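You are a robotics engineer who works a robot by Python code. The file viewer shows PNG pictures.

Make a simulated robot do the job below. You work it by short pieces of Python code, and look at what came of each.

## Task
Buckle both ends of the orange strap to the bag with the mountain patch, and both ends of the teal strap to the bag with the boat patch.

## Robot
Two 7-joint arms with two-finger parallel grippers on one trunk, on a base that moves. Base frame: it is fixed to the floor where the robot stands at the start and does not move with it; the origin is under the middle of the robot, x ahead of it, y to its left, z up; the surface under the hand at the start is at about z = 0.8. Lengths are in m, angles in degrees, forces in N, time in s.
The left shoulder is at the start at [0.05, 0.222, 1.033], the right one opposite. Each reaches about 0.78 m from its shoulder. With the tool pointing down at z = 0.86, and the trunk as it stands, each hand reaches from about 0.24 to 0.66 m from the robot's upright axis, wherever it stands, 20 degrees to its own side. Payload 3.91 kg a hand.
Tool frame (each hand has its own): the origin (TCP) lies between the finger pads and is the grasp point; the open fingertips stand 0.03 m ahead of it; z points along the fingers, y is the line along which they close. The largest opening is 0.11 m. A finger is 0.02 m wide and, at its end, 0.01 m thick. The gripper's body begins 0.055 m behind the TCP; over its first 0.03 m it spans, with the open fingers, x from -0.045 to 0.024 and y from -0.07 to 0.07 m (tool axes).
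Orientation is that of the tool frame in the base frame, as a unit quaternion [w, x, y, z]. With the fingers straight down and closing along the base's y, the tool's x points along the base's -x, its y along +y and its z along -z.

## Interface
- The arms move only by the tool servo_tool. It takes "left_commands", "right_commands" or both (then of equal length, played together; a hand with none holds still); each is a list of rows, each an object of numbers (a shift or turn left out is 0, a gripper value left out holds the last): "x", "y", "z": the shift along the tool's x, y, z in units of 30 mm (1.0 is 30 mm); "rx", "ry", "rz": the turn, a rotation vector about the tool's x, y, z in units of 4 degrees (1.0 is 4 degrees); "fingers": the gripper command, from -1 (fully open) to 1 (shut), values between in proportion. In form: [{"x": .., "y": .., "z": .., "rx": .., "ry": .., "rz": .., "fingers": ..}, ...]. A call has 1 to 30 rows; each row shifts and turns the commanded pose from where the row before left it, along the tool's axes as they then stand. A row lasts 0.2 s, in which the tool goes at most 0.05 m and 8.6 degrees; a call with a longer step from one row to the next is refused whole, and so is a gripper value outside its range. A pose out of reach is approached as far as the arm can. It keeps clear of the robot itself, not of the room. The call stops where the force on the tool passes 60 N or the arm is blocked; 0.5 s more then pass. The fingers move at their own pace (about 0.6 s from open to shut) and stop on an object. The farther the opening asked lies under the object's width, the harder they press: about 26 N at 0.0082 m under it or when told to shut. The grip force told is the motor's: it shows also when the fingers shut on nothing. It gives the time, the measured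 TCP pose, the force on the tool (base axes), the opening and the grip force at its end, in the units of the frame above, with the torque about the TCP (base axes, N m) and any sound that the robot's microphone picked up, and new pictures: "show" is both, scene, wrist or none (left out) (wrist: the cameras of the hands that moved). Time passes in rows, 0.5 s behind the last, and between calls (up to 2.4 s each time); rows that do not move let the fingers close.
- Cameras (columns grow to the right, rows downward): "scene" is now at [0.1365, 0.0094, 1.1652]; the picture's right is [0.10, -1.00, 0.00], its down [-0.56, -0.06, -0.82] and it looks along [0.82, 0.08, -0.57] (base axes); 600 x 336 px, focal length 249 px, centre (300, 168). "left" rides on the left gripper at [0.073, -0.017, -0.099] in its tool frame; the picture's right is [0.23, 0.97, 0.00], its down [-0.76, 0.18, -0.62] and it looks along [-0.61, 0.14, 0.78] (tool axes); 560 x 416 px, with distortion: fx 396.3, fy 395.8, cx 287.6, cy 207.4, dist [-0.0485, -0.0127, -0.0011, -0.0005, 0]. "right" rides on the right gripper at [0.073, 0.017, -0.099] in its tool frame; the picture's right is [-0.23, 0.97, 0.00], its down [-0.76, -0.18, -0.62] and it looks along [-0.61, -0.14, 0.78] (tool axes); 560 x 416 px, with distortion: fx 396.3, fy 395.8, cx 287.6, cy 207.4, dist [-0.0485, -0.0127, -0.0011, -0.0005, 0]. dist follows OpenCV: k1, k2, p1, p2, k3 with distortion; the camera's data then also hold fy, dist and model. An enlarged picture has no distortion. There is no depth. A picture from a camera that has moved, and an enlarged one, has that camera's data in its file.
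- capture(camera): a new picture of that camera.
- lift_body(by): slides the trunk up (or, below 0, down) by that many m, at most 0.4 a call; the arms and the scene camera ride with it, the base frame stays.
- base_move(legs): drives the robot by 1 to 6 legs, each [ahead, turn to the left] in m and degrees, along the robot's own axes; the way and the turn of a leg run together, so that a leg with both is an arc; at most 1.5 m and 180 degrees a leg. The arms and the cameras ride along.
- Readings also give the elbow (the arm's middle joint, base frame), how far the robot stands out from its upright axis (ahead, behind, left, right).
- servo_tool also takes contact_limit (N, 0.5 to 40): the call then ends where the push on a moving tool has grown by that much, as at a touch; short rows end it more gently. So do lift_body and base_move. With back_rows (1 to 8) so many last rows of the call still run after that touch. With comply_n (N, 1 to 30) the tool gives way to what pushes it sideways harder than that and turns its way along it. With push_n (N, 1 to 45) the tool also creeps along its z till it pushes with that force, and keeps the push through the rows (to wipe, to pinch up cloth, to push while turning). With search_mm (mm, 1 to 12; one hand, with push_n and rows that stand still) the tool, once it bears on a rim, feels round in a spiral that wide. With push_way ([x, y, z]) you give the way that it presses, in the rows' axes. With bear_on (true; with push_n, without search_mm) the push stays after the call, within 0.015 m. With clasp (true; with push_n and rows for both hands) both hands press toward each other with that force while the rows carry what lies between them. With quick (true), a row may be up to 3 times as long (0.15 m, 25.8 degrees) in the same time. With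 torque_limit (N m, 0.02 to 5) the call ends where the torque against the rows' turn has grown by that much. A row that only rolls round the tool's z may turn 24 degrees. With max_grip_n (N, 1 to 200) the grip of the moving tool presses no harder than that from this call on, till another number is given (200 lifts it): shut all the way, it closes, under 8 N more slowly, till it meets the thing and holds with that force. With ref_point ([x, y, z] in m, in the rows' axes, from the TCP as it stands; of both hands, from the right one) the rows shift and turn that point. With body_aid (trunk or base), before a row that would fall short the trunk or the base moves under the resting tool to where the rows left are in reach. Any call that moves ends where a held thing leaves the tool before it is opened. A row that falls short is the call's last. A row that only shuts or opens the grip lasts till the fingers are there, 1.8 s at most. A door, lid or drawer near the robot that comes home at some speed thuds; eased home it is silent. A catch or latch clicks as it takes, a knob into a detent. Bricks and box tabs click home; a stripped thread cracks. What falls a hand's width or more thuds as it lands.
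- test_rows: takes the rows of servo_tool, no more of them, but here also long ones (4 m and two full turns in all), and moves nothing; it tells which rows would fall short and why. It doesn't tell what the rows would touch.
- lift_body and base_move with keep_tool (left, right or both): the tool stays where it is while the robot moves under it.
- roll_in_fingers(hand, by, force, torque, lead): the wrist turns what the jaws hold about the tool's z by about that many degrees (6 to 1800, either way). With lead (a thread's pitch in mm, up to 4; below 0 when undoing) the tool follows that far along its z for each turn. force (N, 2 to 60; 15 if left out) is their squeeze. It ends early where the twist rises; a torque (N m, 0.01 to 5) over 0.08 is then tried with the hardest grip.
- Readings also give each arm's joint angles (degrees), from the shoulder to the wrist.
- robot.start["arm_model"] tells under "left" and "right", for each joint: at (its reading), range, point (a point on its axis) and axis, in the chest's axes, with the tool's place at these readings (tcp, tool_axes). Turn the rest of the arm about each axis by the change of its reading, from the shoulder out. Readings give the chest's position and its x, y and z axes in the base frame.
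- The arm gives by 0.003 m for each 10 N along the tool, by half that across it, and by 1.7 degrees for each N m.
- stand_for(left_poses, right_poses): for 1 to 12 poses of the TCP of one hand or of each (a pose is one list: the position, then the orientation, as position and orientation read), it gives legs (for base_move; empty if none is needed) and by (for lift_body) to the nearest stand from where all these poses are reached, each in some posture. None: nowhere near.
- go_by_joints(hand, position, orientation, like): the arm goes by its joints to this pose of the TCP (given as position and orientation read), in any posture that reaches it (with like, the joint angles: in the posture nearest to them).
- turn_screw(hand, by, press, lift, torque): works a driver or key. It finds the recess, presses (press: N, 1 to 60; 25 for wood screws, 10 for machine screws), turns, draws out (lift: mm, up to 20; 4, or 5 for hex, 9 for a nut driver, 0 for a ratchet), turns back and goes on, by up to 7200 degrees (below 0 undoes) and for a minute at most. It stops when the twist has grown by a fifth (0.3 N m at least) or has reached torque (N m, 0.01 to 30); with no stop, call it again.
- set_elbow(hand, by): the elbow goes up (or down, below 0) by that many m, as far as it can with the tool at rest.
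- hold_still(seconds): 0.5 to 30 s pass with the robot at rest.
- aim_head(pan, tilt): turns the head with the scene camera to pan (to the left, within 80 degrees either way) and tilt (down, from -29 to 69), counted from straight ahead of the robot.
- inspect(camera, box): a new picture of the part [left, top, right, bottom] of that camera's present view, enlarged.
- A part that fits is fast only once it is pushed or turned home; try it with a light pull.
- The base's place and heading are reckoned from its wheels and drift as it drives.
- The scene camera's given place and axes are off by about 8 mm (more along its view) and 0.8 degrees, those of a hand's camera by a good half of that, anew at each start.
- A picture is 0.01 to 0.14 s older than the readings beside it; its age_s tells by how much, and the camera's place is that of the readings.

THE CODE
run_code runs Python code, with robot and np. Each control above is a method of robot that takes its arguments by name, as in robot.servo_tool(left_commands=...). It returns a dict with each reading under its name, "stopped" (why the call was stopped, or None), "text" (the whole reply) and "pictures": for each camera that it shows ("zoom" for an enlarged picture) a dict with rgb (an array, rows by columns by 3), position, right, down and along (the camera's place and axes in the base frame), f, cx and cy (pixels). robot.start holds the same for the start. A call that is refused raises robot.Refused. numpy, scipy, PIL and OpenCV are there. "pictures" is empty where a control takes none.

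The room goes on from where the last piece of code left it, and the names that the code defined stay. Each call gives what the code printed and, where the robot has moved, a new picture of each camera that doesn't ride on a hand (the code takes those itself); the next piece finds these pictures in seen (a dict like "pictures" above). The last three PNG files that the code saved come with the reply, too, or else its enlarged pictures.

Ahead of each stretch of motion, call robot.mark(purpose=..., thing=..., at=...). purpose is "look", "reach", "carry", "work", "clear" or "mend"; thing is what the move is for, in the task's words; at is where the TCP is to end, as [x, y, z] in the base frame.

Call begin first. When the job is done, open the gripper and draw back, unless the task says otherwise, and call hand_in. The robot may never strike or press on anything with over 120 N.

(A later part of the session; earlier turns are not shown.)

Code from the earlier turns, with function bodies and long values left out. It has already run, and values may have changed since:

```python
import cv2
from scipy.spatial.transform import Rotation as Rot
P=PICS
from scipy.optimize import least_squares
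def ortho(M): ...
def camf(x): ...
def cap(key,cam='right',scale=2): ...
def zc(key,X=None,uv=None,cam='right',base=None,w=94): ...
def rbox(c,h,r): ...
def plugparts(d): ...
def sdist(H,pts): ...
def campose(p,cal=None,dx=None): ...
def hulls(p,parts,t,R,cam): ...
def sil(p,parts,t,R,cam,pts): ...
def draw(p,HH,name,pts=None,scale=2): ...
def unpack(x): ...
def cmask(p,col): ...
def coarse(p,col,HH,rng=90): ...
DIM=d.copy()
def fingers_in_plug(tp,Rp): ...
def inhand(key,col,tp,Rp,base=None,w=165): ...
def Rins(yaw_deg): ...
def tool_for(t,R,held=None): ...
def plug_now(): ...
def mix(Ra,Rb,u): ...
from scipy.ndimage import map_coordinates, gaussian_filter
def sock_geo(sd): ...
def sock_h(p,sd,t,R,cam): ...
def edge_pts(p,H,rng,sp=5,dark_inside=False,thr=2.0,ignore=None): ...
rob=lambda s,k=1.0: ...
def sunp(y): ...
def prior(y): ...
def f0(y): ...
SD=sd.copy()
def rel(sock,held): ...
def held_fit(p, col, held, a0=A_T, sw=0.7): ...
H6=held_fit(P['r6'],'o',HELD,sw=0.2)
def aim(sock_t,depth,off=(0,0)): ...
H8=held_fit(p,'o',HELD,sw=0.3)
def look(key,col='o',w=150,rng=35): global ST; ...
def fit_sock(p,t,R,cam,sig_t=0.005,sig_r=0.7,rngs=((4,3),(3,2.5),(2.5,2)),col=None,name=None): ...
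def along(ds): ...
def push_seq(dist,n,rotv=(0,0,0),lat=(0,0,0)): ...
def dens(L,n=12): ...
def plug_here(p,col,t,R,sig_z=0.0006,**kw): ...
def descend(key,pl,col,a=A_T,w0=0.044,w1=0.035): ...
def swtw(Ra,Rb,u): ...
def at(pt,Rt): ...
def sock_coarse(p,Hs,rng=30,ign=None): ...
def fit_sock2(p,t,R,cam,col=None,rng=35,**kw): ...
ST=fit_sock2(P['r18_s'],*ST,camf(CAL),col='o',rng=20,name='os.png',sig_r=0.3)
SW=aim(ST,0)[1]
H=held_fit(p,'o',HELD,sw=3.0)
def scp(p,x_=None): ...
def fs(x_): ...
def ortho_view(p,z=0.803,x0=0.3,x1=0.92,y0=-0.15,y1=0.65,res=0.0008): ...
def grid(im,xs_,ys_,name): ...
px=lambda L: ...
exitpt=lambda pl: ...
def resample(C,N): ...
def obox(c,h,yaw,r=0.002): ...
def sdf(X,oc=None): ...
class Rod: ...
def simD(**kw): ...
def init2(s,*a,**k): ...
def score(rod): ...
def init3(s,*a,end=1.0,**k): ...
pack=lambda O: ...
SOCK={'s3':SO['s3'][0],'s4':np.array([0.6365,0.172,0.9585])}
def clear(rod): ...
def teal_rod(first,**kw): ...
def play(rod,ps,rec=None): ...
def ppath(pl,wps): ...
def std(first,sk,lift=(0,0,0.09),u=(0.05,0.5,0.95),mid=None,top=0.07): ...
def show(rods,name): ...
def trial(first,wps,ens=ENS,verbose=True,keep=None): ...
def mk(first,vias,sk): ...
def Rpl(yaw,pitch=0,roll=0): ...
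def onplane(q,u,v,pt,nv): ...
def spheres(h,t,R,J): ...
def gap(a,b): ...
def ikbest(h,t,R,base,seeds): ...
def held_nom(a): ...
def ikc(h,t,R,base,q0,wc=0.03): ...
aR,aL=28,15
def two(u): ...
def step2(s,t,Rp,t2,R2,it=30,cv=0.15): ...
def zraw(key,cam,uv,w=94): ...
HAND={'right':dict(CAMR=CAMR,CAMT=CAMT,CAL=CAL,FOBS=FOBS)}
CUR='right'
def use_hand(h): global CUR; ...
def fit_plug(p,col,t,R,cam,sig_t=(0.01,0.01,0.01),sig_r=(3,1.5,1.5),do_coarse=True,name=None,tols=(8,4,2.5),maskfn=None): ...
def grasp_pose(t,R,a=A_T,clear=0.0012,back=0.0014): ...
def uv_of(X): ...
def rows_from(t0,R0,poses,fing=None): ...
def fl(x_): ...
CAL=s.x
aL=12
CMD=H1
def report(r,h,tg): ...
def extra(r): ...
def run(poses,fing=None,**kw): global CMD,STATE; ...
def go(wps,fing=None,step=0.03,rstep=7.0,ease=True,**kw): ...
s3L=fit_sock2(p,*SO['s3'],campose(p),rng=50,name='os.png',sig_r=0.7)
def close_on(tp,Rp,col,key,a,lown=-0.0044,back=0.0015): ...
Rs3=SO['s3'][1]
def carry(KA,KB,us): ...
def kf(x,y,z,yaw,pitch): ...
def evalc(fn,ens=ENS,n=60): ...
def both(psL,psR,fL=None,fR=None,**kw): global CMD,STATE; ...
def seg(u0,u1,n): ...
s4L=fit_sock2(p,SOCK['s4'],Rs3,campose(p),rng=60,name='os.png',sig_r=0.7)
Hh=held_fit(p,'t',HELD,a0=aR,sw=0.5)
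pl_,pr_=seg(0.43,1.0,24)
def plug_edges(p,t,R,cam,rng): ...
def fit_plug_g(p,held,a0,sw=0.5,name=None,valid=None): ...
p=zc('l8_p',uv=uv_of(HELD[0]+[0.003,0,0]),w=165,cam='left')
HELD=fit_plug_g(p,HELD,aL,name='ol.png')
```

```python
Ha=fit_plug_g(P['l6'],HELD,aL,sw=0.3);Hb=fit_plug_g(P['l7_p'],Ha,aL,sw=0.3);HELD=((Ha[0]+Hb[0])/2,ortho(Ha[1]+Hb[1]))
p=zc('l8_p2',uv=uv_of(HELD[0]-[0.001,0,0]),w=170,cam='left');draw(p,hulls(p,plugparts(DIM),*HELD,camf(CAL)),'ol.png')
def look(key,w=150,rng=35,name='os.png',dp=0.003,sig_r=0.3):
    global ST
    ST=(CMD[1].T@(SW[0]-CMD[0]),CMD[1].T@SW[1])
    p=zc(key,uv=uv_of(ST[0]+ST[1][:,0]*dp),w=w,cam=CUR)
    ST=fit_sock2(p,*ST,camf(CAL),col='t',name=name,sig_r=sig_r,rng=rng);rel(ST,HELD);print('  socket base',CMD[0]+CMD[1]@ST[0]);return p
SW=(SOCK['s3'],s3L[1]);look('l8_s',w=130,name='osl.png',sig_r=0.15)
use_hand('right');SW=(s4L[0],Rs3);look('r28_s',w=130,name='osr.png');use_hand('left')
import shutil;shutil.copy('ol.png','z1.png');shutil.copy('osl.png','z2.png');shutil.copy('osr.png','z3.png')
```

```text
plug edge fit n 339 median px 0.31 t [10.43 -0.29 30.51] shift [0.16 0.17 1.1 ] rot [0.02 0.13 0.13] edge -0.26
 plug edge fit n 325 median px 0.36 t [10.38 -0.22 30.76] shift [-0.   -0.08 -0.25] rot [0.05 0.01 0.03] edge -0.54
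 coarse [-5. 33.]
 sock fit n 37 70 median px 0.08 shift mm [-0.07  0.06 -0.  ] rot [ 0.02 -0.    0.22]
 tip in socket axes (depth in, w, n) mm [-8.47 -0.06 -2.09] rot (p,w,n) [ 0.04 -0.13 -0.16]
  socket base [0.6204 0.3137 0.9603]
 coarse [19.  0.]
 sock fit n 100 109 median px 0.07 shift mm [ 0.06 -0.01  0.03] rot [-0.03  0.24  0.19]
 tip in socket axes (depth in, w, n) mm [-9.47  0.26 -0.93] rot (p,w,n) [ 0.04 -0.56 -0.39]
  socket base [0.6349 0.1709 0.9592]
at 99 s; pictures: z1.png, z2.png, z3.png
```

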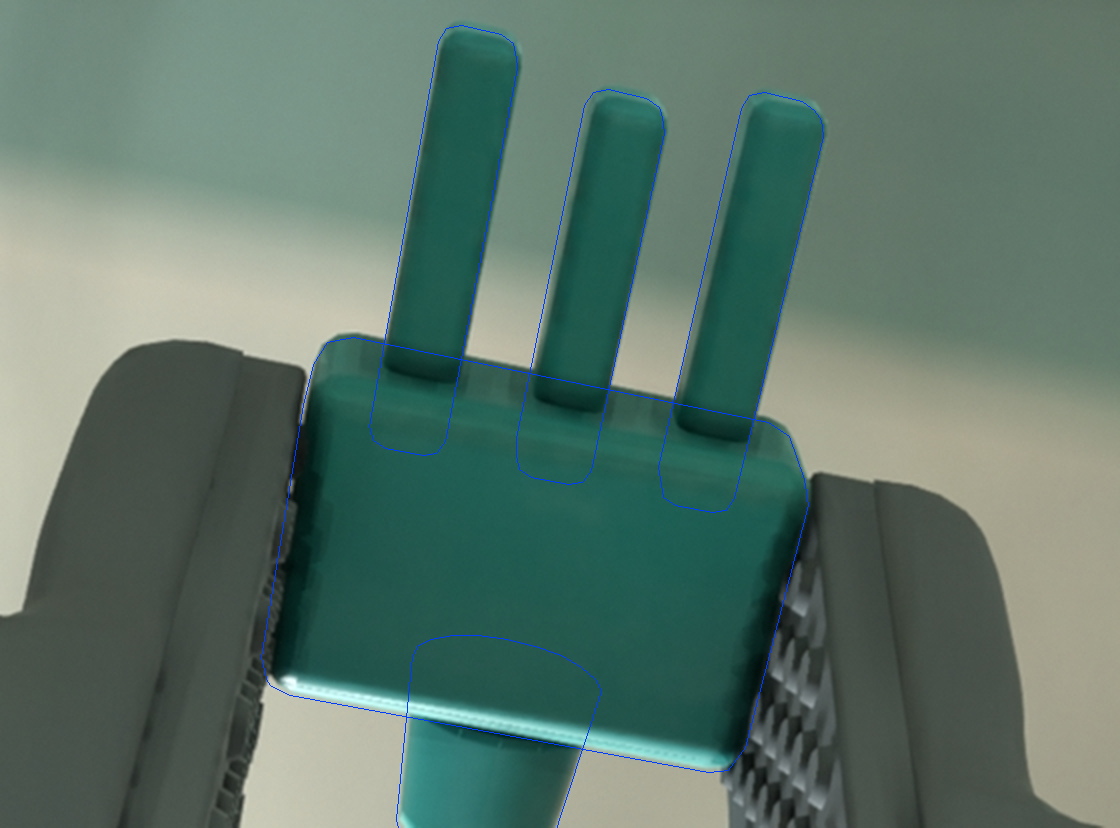

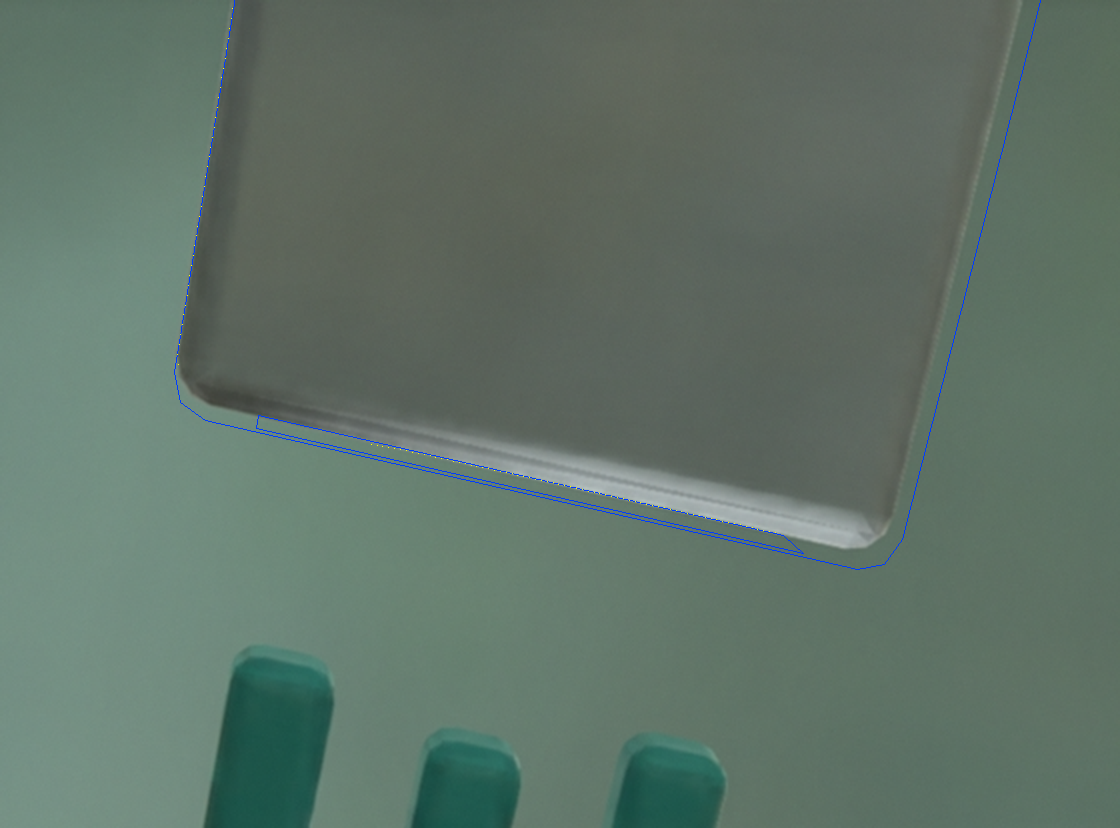

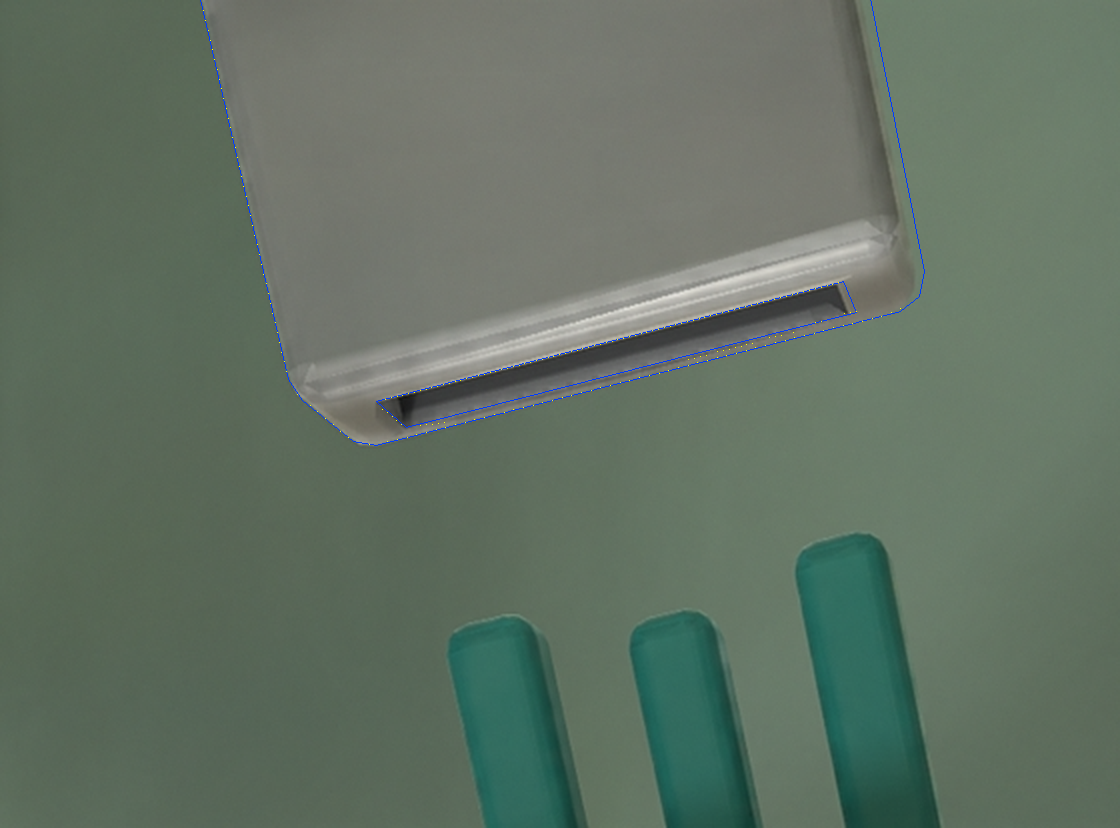

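```python
def sock_score(p,Hs,rng,ign,slot):
    a=np.asarray(p['rgb']).astype(float);a=np.stack([gaussian_filter(a[...,c],1.1) for c in range(3)],-1)
    gy,gx=np.gradient(a,axis=(0,1));Hh,Ww=a.shape[:2];gx[ign]=0;gy[ign]=0
    sc=np.zeros((2*rng+1,2*rng+1));gxp=np.pad(gx,((rng,rng),(rng,rng),(0,0)));gyp=np.pad(gy,((rng,rng),(rng,rng),(0,0)))
    for j,H in enumerate(Hs[:2 if slot else 1]):
        cen=H.mean(0)
        for A,B in zip(H,np.roll(H,-1,0)):
            L=np.linalg.norm(B-A)
            if L<2: continue
            e=(B-A)/L;nv=np.array([e[1],-e[0]]);nv*=np.sign(nv@((A+B)/2-cen))
            for s_ in np.arange(1,L,3):
                u,v=np.round(A+e*s_).astype(int)
                if not(0<=u<Ww and 0<=v<Hh): continue
                g=gxp[v:v+2*rng+1,u:u+2*rng+1]*nv[0]+gyp[v:v+2*rng+1,u:u+2*rng+1]*nv[1]
                # socket is grey, the wall green: the outline is where greenness rises
                sc+=np.clip(g[...,1]-(g[...,0]+g[...,2])/2,-3,3)*2 if j==0 else np.clip(g.mean(2),-12,12)
    v,u=np.unravel_index(sc.argmax(),sc.shape);return sc.max(),np.array([u-rng,v-rng],float)
def fit_sock3(p,t,R,name,sig_r=0.2,rng=35,dz=np.arange(-4,8.1,1)*0.001):
    cam=camf(CAL);slot=((cam[0]-t)@R[:,0])<-0.012
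    M=np.zeros(p['rgb'].shape[:2],np.uint8)
    for H_ in hulls(p,plugparts(DIM),*HELD,cam): cv2.fillConvexPoly(M,np.round(H_).astype(np.int32),1)
    ign=cv2.dilate(M,np.ones((9,9))).astype(bool);dirv=(t-cam[0])/np.linalg.norm(t-cam[0]);best=None
    for d_ in dz:
        t_=t+dirv*d_;sc_,sh=sock_score(p,sock_h(p,SD,t_,R,cam),rng,ign,slot)
        if best is None or sc_>best[0]: best=(sc_,t_+cam[1][:,:2]@sh*((t_-cam[0])@cam[1])[2]/p['f'],d_,sh)
    t=best[1];ps=lambda x:(t+R@x[:3],R@Rot.from_rotvec(x[3:]).as_matrix());x=np.zeros(6)
    a=np.asarray(p['rgb']).astype(float);gr=a[...,1]-(a[...,0]+a[...,2])/2;pg=dict(p);pg['rgb']=np.dstack([gr]*3)
    for rg_ in (3,2.5,2):
        Hs=sock_h(p,SD,*ps(x),cam);e0=edge_pts(pg,Hs[0],rg_,sp=3,dark_inside=True,ignore=ign,thr=0.8)
        e1=edge_pts(p,Hs[1],rg_,sp=3,dark_inside=True,ignore=ign,thr=3) if slot else np.zeros((0,2))
        def f(x):
            Hs=sock_h(p,SD,*ps(x),cam);return np.r_[rob(sdist(Hs[0],e0))*0.6,(rob(sdist(Hs[1],e1))*0.6 if len(e1) else []),x[:3]/0.005,x[3:]/np.radians([sig_r,sig_r,0.5])]
        x=least_squares(f,x,x_scale=[.001]*3+[.02]*3,max_nfev=20).x
    Hs=sock_h(p,SD,*ps(x),cam);print(' sock: coarse',best[2],best[3],'n',len(e0),len(e1),'median px',np.round(np.median(abs(sdist(Hs[0],e0))),2),'rot',np.round(np.degrees(x[3:]),2))
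    draw(p,Hs if slot else Hs[:1],name,np.vstack([e0,e1]));return ps(x)
def look(key,w=150,rng=35,name='os.png',dp=0.003,sig_r=0.2,new=True):
    global ST
    ST=(CMD[1].T@(SW[0]-CMD[0]),CMD[1].T@SW[1])
    p=zc(key,uv=uv_of(ST[0]+ST[1][:,0]*dp),w=w,cam=CUR) if new else P[key]
    ST=fit_sock3(p,*ST,name,sig_r=sig_r,rng=rng);rel(ST,HELD);print('  socket base',CMD[0]+CMD[1]@ST[0]);return p
look('l8_s',name='z1.png',new=False);use_hand('right');look('r28_s',name='z2.png',new=False)
Hk=HELD;HELD=H8;print('check on the orange picture (was -1.6,-0.89,-0.46)');rel(fit_sock3(P['r8'],H8[0]+H8[1][:,0]*0.019,H8[1],'z3.png'),H8);HELD=Hk
use_hand('left')
```

```text
sock: coarse 0.002 [-9. 26.] n 264 0 median px 0.1 rot [-0.01  0.04  0.45]
 tip in socket axes (depth in, w, n) mm [-8.84 -0.11  0.5 ] rot (p,w,n) [ 0.06 -0.17 -0.39]
  socket base [0.623  0.3139 0.96  ]
 sock: coarse 0.003 [16. -1.] n 211 90 median px 0.09 rot [0.02 0.22 0.23]
 tip in socket axes (depth in, w, n) mm [-10.08  -0.21   1.56] rot (p,w,n) [-0.02 -0.55 -0.43]
  socket base [0.6374 0.1706 0.9587]
check on the orange picture (was -1.6,-0.89,-0.46)
 sock: coarse 0.0 [-9.  2.] n 193 115 median px 0.21 rot [0.04 0.1  0.09]
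 tip in socket axes (depth in, w, n) mm [-1.92 -1.1   0.78] rot (p,w,n) [-0.04 -0.1  -0.09]
at 99 s; pictures: z1.png, z2.png, z3.png
```

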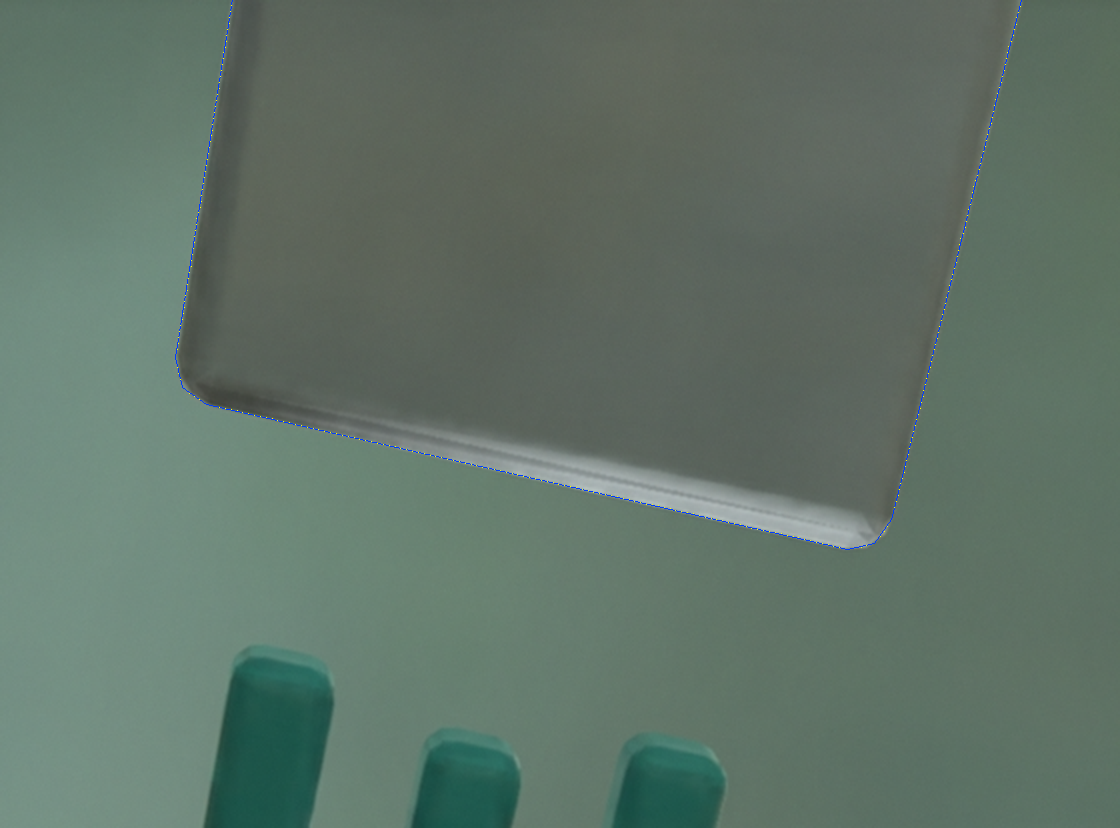

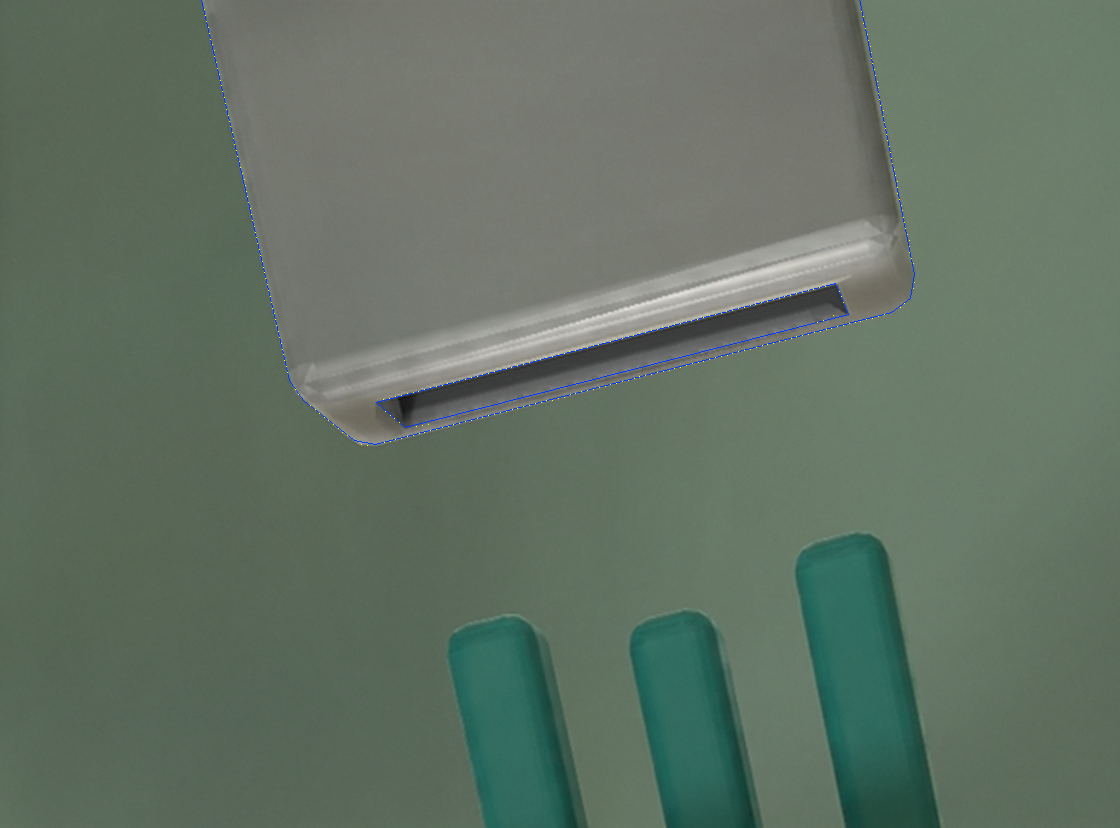

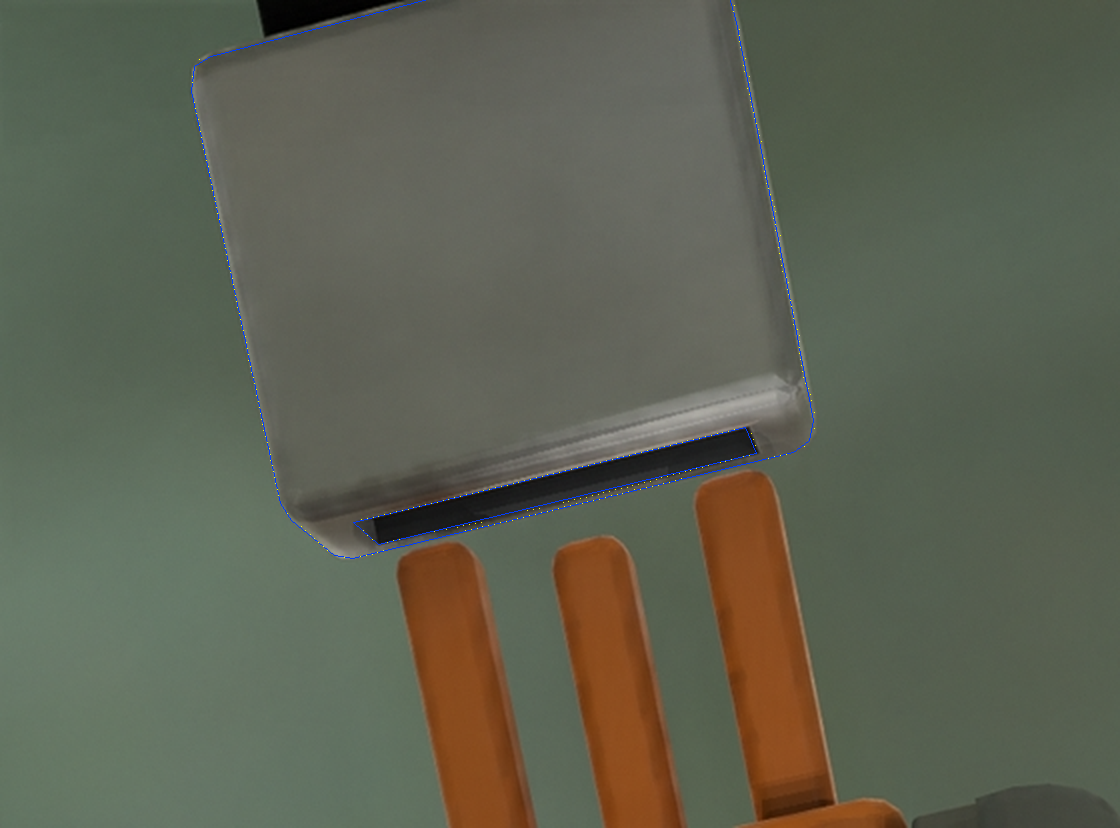

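```python
def refine(p,t,R,name,sig_r=0.2):
    cam=camf(CAL);slot=((cam[0]-t)@R[:,0])<-0.012
    M=np.zeros(p['rgb'].shape[:2],np.uint8)
    for H_ in hulls(p,plugparts(DIM),*HELD,cam): cv2.fillConvexPoly(M,np.round(H_).astype(np.int32),1)
    ign=cv2.dilate(M,np.ones((7,7))).astype(bool)
    ps=lambda x:(t+R@x[:3],R@Rot.from_rotvec(x[3:]).as_matrix());x=np.zeros(6)
    for rg_ in (3.5,2.5,2.5):
        Hs=sock_h(p,SD,*ps(x),cam);e0=edge_pts(p,Hs[0],rg_,ignore=ign,thr=1.2)
        e1=edge_pts(p,Hs[1],2,sp=3,dark_inside=True,ignore=ign) if slot else np.zeros((0,2))
        def f(x):
            Hs=sock_h(p,SD,*ps(x),cam);return np.r_[rob(sdist(Hs[0],e0))*0.5,(rob(sdist(Hs[1],e1))*0.6 if len(e1) else []),x[:3]/0.005,x[3:]/np.radians([sig_r,sig_r,0.5])]
        x=least_squares(f,x,x_scale=[.001]*3+[.02]*3,max_nfev=20).x
    Hs=sock_h(p,SD,*ps(x),cam);print(' refine: n',len(e0),len(e1),'median px',np.round(np.median(abs(sdist(Hs[0],e0))),2),'shift',np.round(x[:3]*1000,2))
    draw(p,Hs if slot else Hs[:1],name,np.vstack([e0,e1]));return ps(x)
ST=refine(P['l8_s'],*ST,'z1.png');rel(ST,HELD);use_hand('right');ST=refine(P['r28_s'],*ST,'z2.png');rel(ST,HELD)
Hk=HELD;HELD=fit_plug_g(P['r8_p'],H8,32);print('orange check');rel(refine(P['r8'],*fit_sock3(P['r8'],H8[0]+H8[1][:,0]*0.019,H8[1],'z3.png'),'z3.png'),HELD)
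print('orange in slot');rel(refine(P['r9'],*fit_sock3(P['r9'],H8[0]+H8[1][:,0]*0.0128,H8[1],'z3.png'),'z3.png'),HELD);HELD=Hk
use_hand('left')
```

```text
refine: n 146 0 median px 0.18 shift [-0.08 -0.02 -0.93]
 tip in socket axes (depth in, w, n) mm [-8.77 -0.1   1.43] rot (p,w,n) [ 0.07 -0.19 -0.35]
 refine: n 109 86 median px 0.17 shift [ 0.24  0.25 -0.99]
 tip in socket axes (depth in, w, n) mm [-10.32  -0.46   2.53] rot (p,w,n) [-0.01 -0.68 -0.45]
 plug edge fit n 301 median px 0.29 t [ 8.2  -0.06 35.51] shift [-0.03 -0.02  0.19] rot [ 0.02  0.22 -0.09] edge 0.32
orange check
 sock: coarse 0.0 [-9.  2.] n 194 120 median px 0.21 rot [0.04 0.11 0.09]
 refine: n 101 135 median px 0.12 shift [-0.32 -0.22  1.21]
 tip in socket axes (depth in, w, n) mm [-1.64 -0.88 -0.46] rot (p,w,n) [-0.37  0.43 -0.05]
orange in slot
 sock: coarse 0.002 [-2.  0.] n 148 25 median px 0.33 rot [ 0.02 -0.06 -0.02]
 refine: n 104 27 median px 0.28 shift [-0.26 -0.25  1.23]
 tip in socket axes (depth in, w, n) mm [ 4.39 -0.12  0.07] rot (p,w,n) [-0.39  0.78 -0.08]
at 99 s; pictures: z1.png, z2.png, z3.png
```

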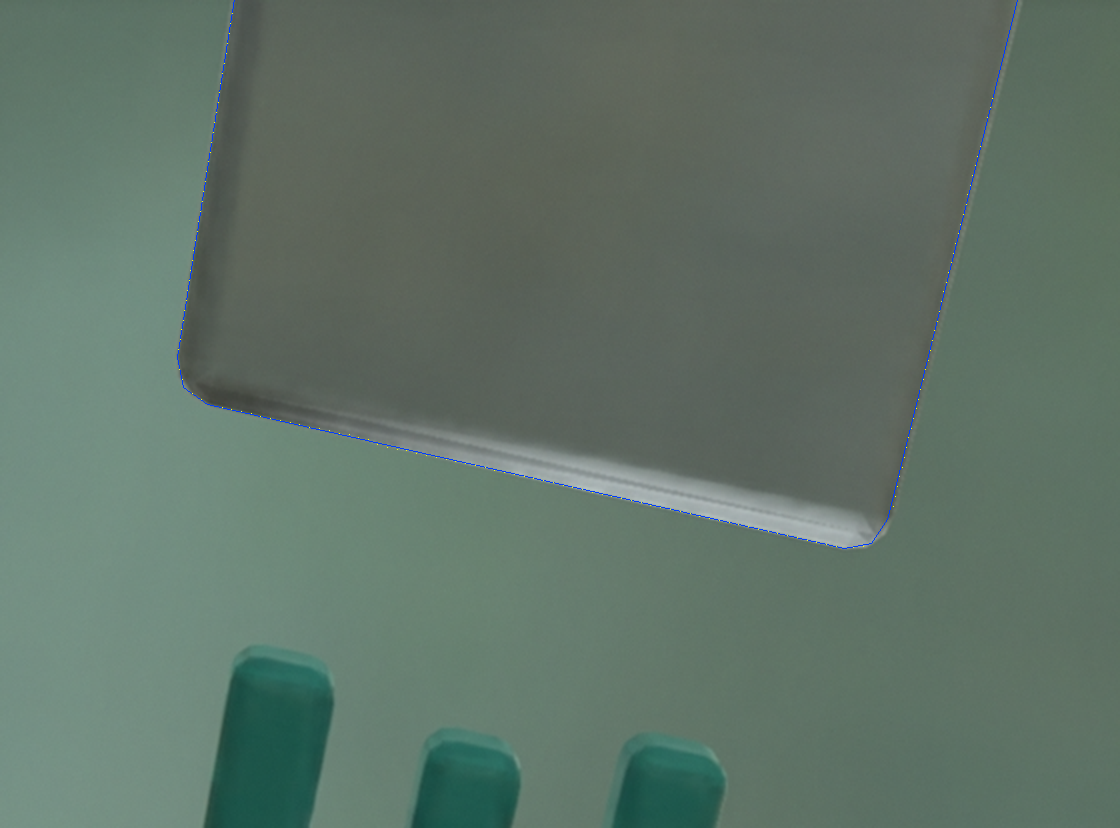

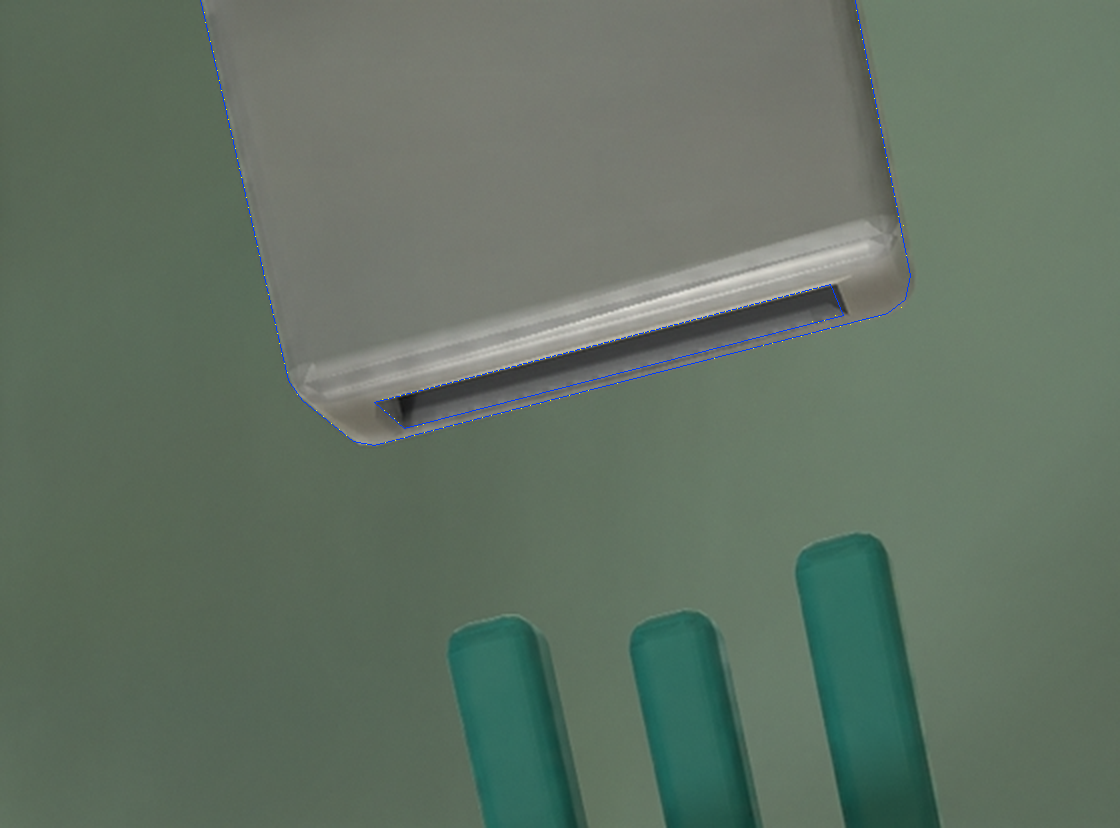

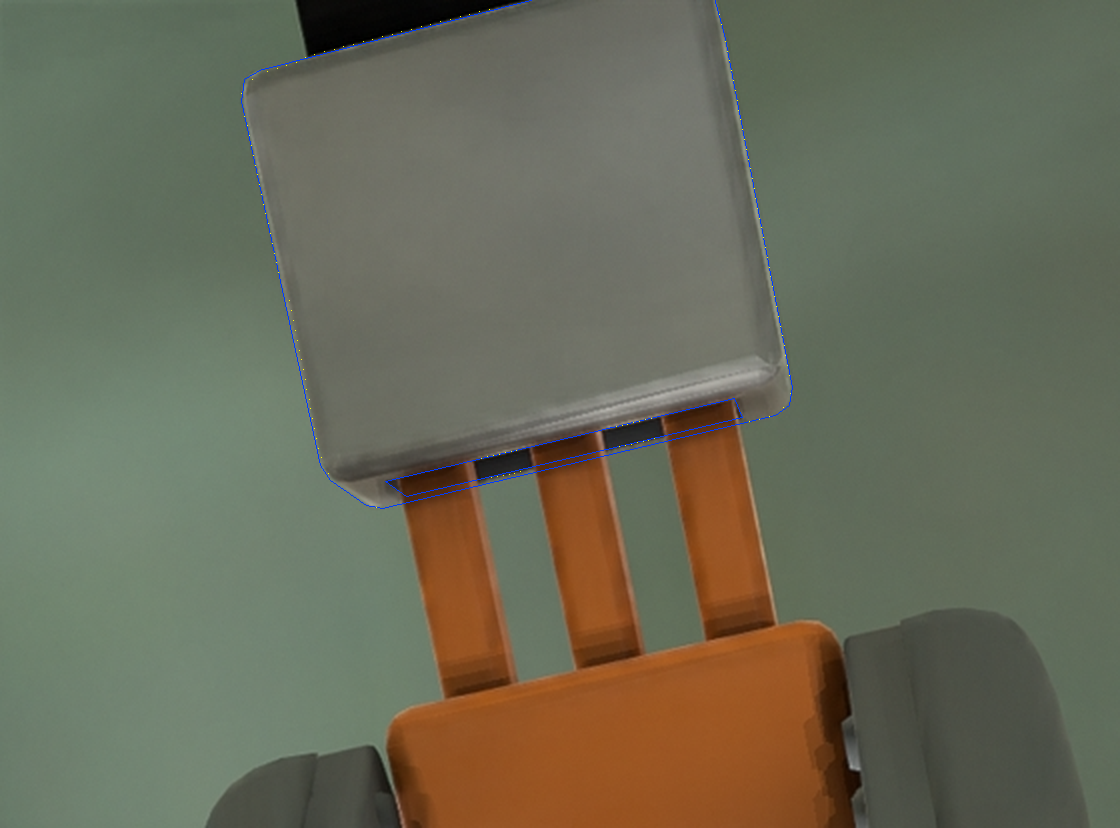

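```python
tg={}
for h,key in (('right','r28_s'),('left','l8_s')):
    use_hand(h);look(key,new=False);tg[h],SW=aim(ST,-0.002)
two_=lambda c,g_:[((c[0]+g_[0])/2,mix(c[1],g_[1],0.5)),g_]
r=both(two_(CMD,tg['left']),two_(HAND['right']['CMD'],tg['right']))
look('l9_s',name='z1.png',w=140,rng=25);use_hand('right');look('r29_s',name='z2.png',w=140,rng=25);use_hand('left')
p=zc('S29',uv=(310,148),cam='scene',w=100);shutil.copy('z1.png','y1.png');shutil.copy('z2.png','y2.png')
```

```text
sock: coarse 0.003 [16. -1.] n 211 90 median px 0.09 rot [0.02 0.22 0.23]
 tip in socket axes (depth in, w, n) mm [-10.08  -0.21   1.56] rot (p,w,n) [-0.02 -0.55 -0.43]
  socket base [0.6374 0.1706 0.9587]
 sock: coarse 0.002 [-9. 26.] n 264 0 median px 0.1 rot [-0.01  0.04  0.45]
 tip in socket axes (depth in, w, n) mm [-8.84 -0.11  0.5 ] rot (p,w,n) [ 0.06 -0.17 -0.39]
  socket base [0.623  0.3139 0.96  ]
left pos [0.5935 0.3113 0.9954] err mm [-0.8 -0.1  0.3] rot err [ 0.11 -0.03 -0.06] F [-0.5, 1.3, 0.3] T [0.0, 0.01, 0.03] w 0.0257 g 25.9 q [77.6, 44.0, -89.5, 112.2, -1.8, -64.0, 89.4]
right pos [0.6113 0.1686 1.0018] err mm [1.5 0.3 0.8] rot err [0.33 0.3  0.15] F [-1.1, -0.5, -0.3] T [0.04, 0.01, 0.01] w 0.0259 g 26.0 q [118.8, 3.0, -126.8, 95.6, -132.1, 66.2, -63.4]
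 stopped None [] chest [0.0454, 0.0725, 1.1022]
 sock: coarse 0.001 [2. 0.] n 264 0 median px 0.1 rot [-0.03  0.04 -0.05]
 tip in socket axes (depth in, w, n) mm [-1.99  0.17  0.5 ] rot (p,w,n) [ 0.03 -0.04  0.05]
  socket base [0.6235 0.3141 0.96  ]
 sock: coarse -0.001 [ 2. -1.] n 243 84 median px 0.09 rot [0.04 0.04 0.05]
 tip in socket axes (depth in, w, n) mm [-2.07  0.23 -0.52] rot (p,w,n) [-0.04 -0.04 -0.05]
  socket base [0.6369 0.1708 0.9586]
at 102 s; pictures: scene, S29.png, y1.png, y2.png
```

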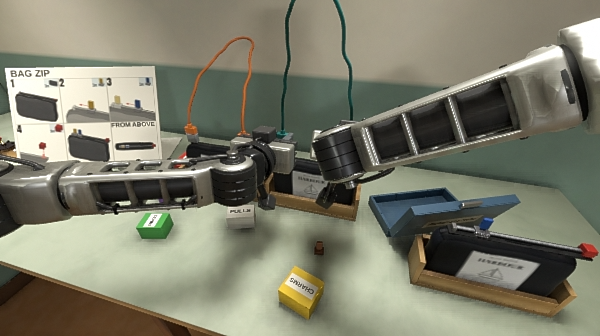

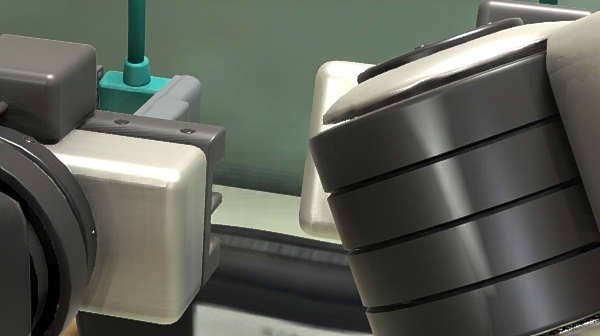

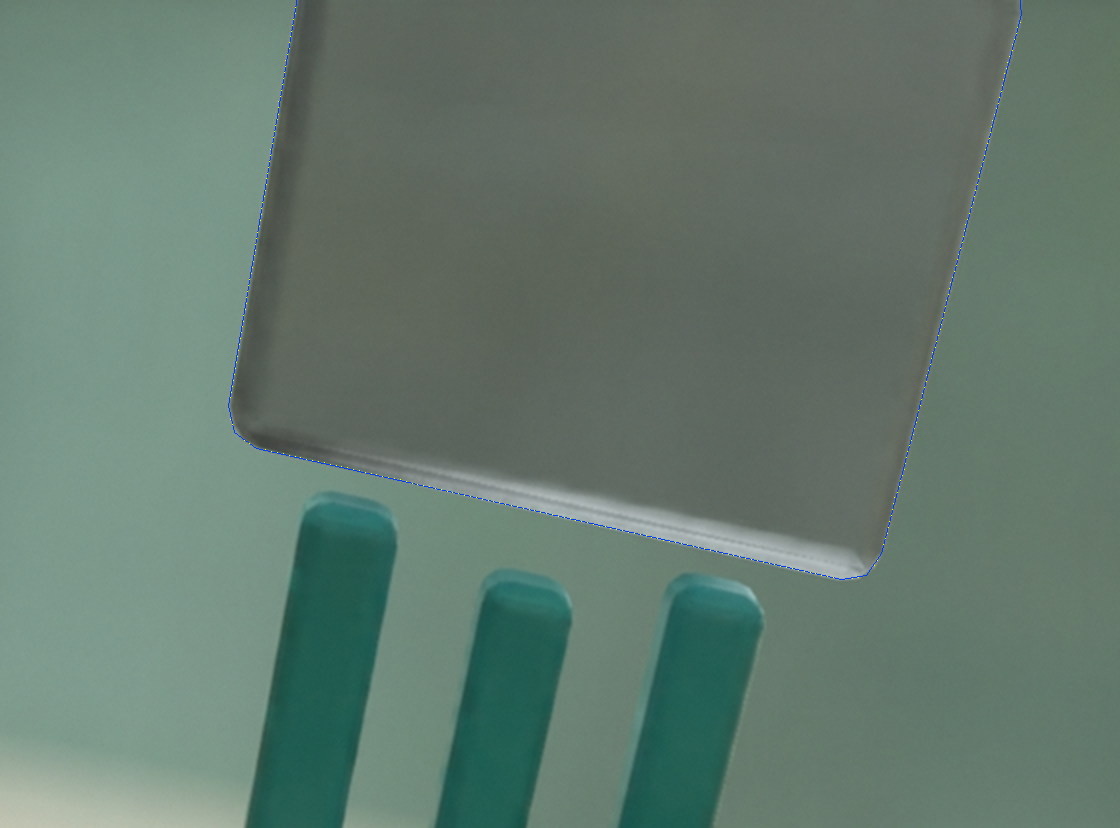

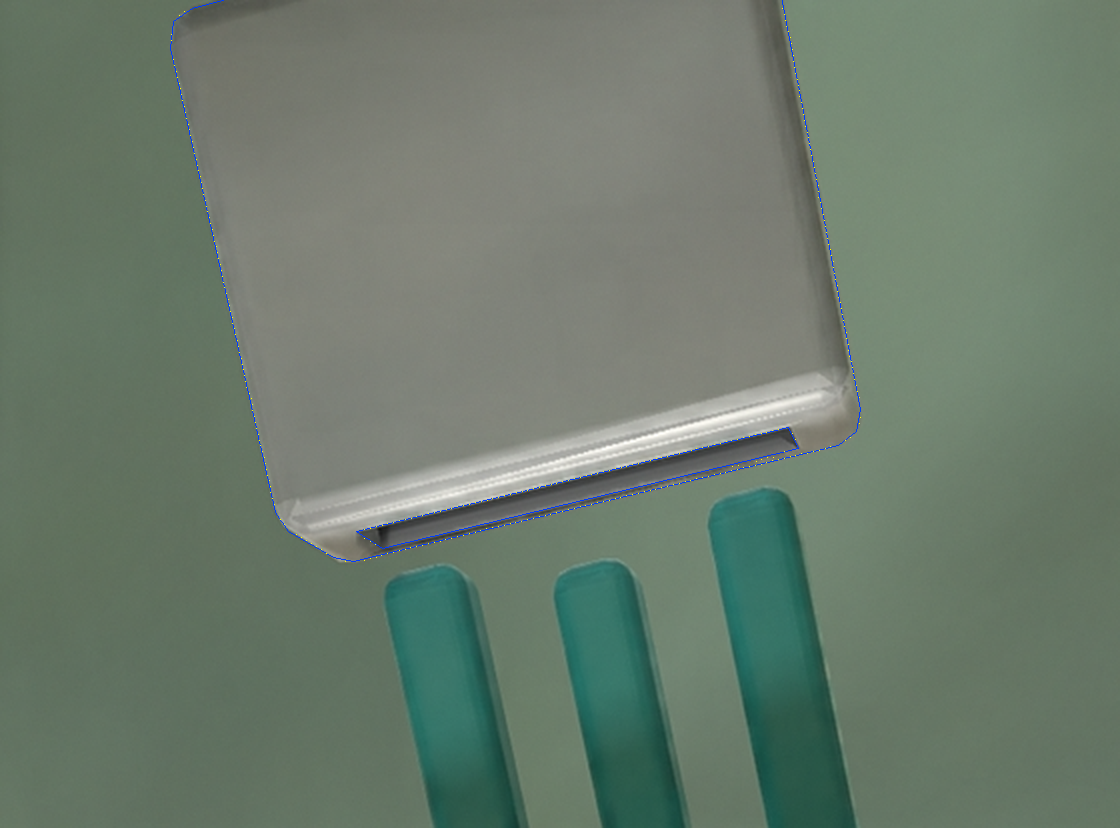

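```python
sq={}
for h in ('right','left'):
    use_hand(h);sq[h]=[aim(ST,d_,(0,0.00005))[0] for d_ in (-0.0016,-0.0008,0.0005,0.002,0.004,0.006,0.0075)];SW=aim(ST,0)[1]
robot.mark(purpose='work',thing='teal strap, both ends into the boat bag sockets',at=[float(v) for v in aim(ST,DIM[7])[0][0]])
r=both(sq['left'],sq['right'],contact_limit=6)
def peek(tag):
    use_hand('right');zc('r'+tag,uv=uv_of(HELD[0]+HELD[1][:,0]*0.004),w=175,cam='right');use_hand('left');zc('l'+tag,uv=uv_of(HELD[0]+HELD[1][:,0]*0.004),w=175,cam='left')
peek('30')
```

```text
left pos [0.5929 0.3117 0.9886] err mm [-2.1  0.1  3. ] rot err [ 0.1  -0.4   0.07] F [-0.3, 0.4, 2.8] T [0.02, -0.08, -0.01] w 0.0257 g 25.7 q [76.3, 43.8, -89.6, 111.6, -3.7, -63.6, 90.3]
right pos [0.6087 0.1675 0.994 ] err mm [-0.7 -1.   2.6] rot err [-0.02 -0.18  0.21] F [-0.5, 0.2, 3.4] T [0.02, -0.11, -0.01] w 0.0259 g 25.9 q [117.8, 2.3, -127.4, 95.5, -133.4, 66.9, -62.4]
 stopped None [] chest [0.0435, 0.0722, 1.102]
at 104 s; pictures: scene, r30.png, l30.png
```

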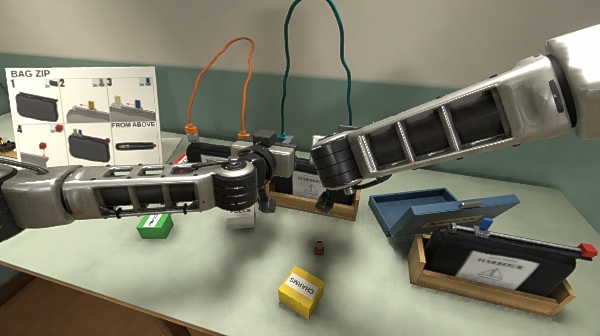

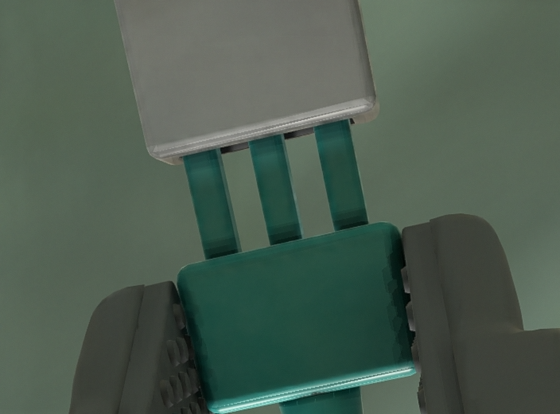

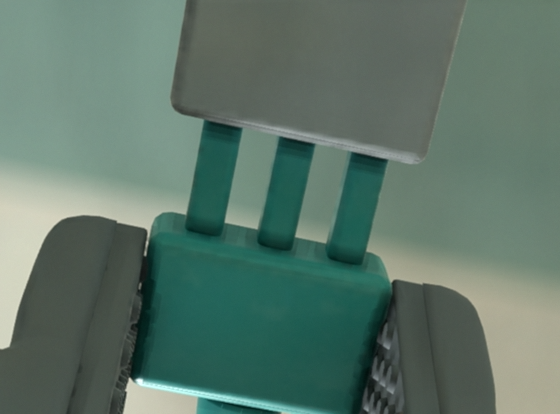

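```python
use_hand('left');print(SW[1][:,0]);psL=push_seq(0.012,6,rotv=(-0.3,0.9,0.15))
use_hand('right');print(SW[1][:,0]);psR=push_seq(0.012,6,rotv=(-0.1,0.9,0.0))
use_hand('left')
r=both(psL,psR,contact_limit=14)
peek('p1')
```

```text
[ 0.0292  0.0007 -0.9996]
[ 0.0269 -0.0021 -0.9996]
left pos [0.594  0.3119 0.9798] err mm [-1.6  0.3  5.8] rot err [ 0.23 -1.47 -0.22] F [-0.1, 0.3, 10.7] T [0.03, -0.27, 0.01] w 0.0257 g 25.8 q [75.0, 43.5, -89.5, 110.8, -5.0, -63.2, 91.0]
right pos [0.6096 0.1681 0.9877] err mm [-0.5 -0.4  7.8] rot err [ 0.21 -1.23  0.01] F [-0.2, 0.6, 11.9] T [0.03, -0.32, 0.04] w 0.0259 g 25.7 q [116.7, 2.0, -127.8, 94.9, -134.3, 67.0, -61.6]
 stopped None [] chest [0.0421, 0.073, 1.1027]
at 106 s; pictures: scene, rp1.png, lp1.png
```

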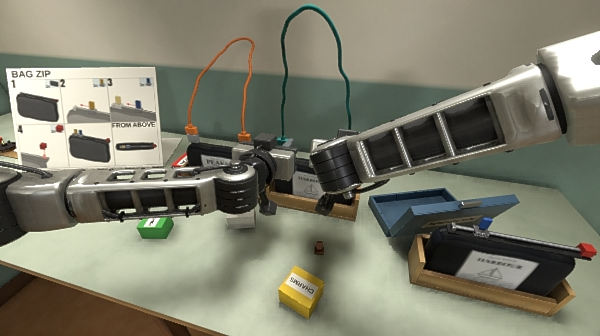

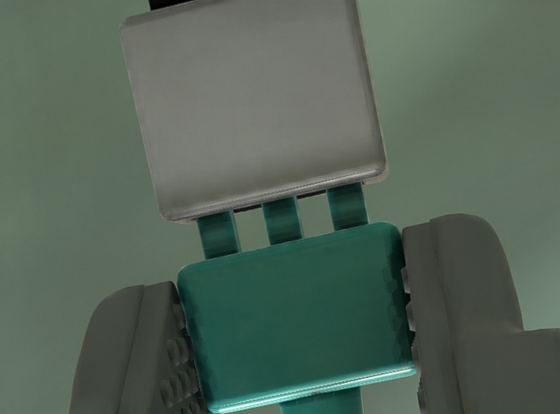

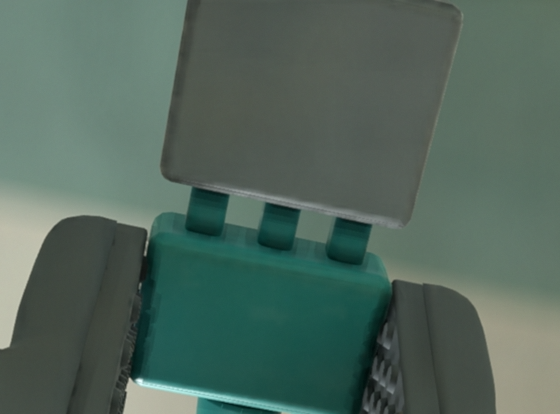

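```python
use_hand('left');psL=push_seq(0.0105,6,rotv=(-0.25,0.7,0.2))
use_hand('right');psR=push_seq(0.0115,6,rotv=(-0.2,0.6,0.0))
use_hand('left')
r=both(psL,psR,contact_limit=14)
peek('p2')
```

```text
left pos [0.5951 0.312  0.9764] err mm [-1.   0.4 12.5] rot err [ 0.25 -2.19 -0.32] F [1.0, -0.1, 15.4] T [0.08, -0.44, 0.0] w 0.0257 g 26.3 q [74.0, 43.3, -89.3, 110.2, -6.0, -62.8, 91.6]
right pos [0.6103 0.1672 0.982 ] err mm [-0.3 -1.4 13.3] rot err [ 0.57 -1.92 -0.03] F [-2.7, 1.3, 19.6] T [0.09, -0.42, -0.01] w 0.0259 g 26.4 q [115.8, 1.8, -128.0, 94.4, -134.9, 66.9, -61.2]
 stopped None ['heard: snap, snap'] chest [0.0416, 0.0721, 1.1035]
at 108 s; pictures: scene, rp2.png, lp2.png
```

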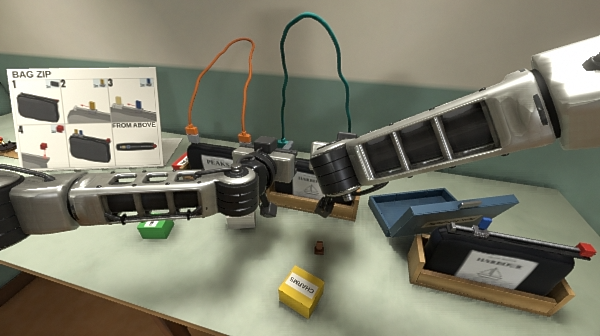

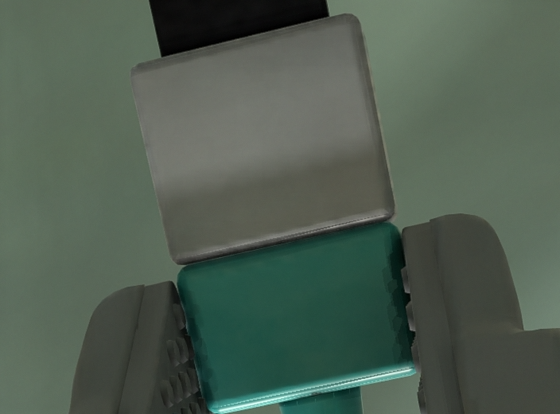

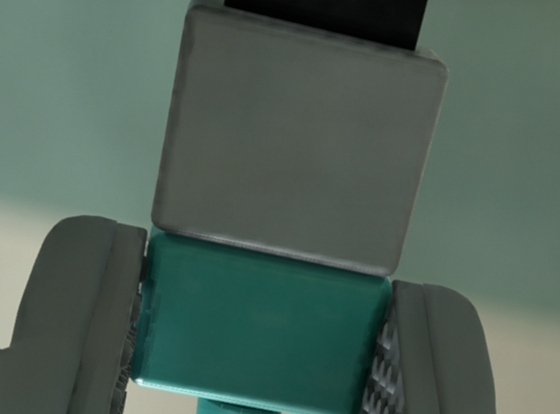

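```python
use_hand('left');psL=push_seq(-0.0140,5,rotv=(0.4,-1.9,-0.33),lat=(-0.0003,0.0003,0))
use_hand('right');psR=push_seq(-0.0145,5,rotv=(0.4,-1.7,0.0),lat=(0,-0.0008,0))
use_hand('left')
r=both(psL,psR)
peek('p3')
```

```text
left pos [0.5956 0.3121 0.9768] err mm [ 0.7  0.2 -0.1] rot err [-0.19  0.2  -0.15] F [0.5, -1.5, -1.1] T [-0.05, -0.01, 0.01] w 0.0257 g 25.7 q [74.2, 43.6, -88.9, 110.9, -5.2, -63.0, 90.9]
right pos [0.6104 0.1669 0.9825] err mm [ 0.9 -0.7  0.2] rot err [0.19 0.13 0.14] F [0.6, 3.8, -1.5] T [-0.01, 0.0, 0.0] w 0.0259 g 25.7 q [116.4, 2.2, -127.8, 95.4, -134.7, 67.0, -61.1]
 stopped None [] chest [0.0452, 0.073, 1.1022]
at 109 s; pictures: scene, rp3.png, lp3.png
```

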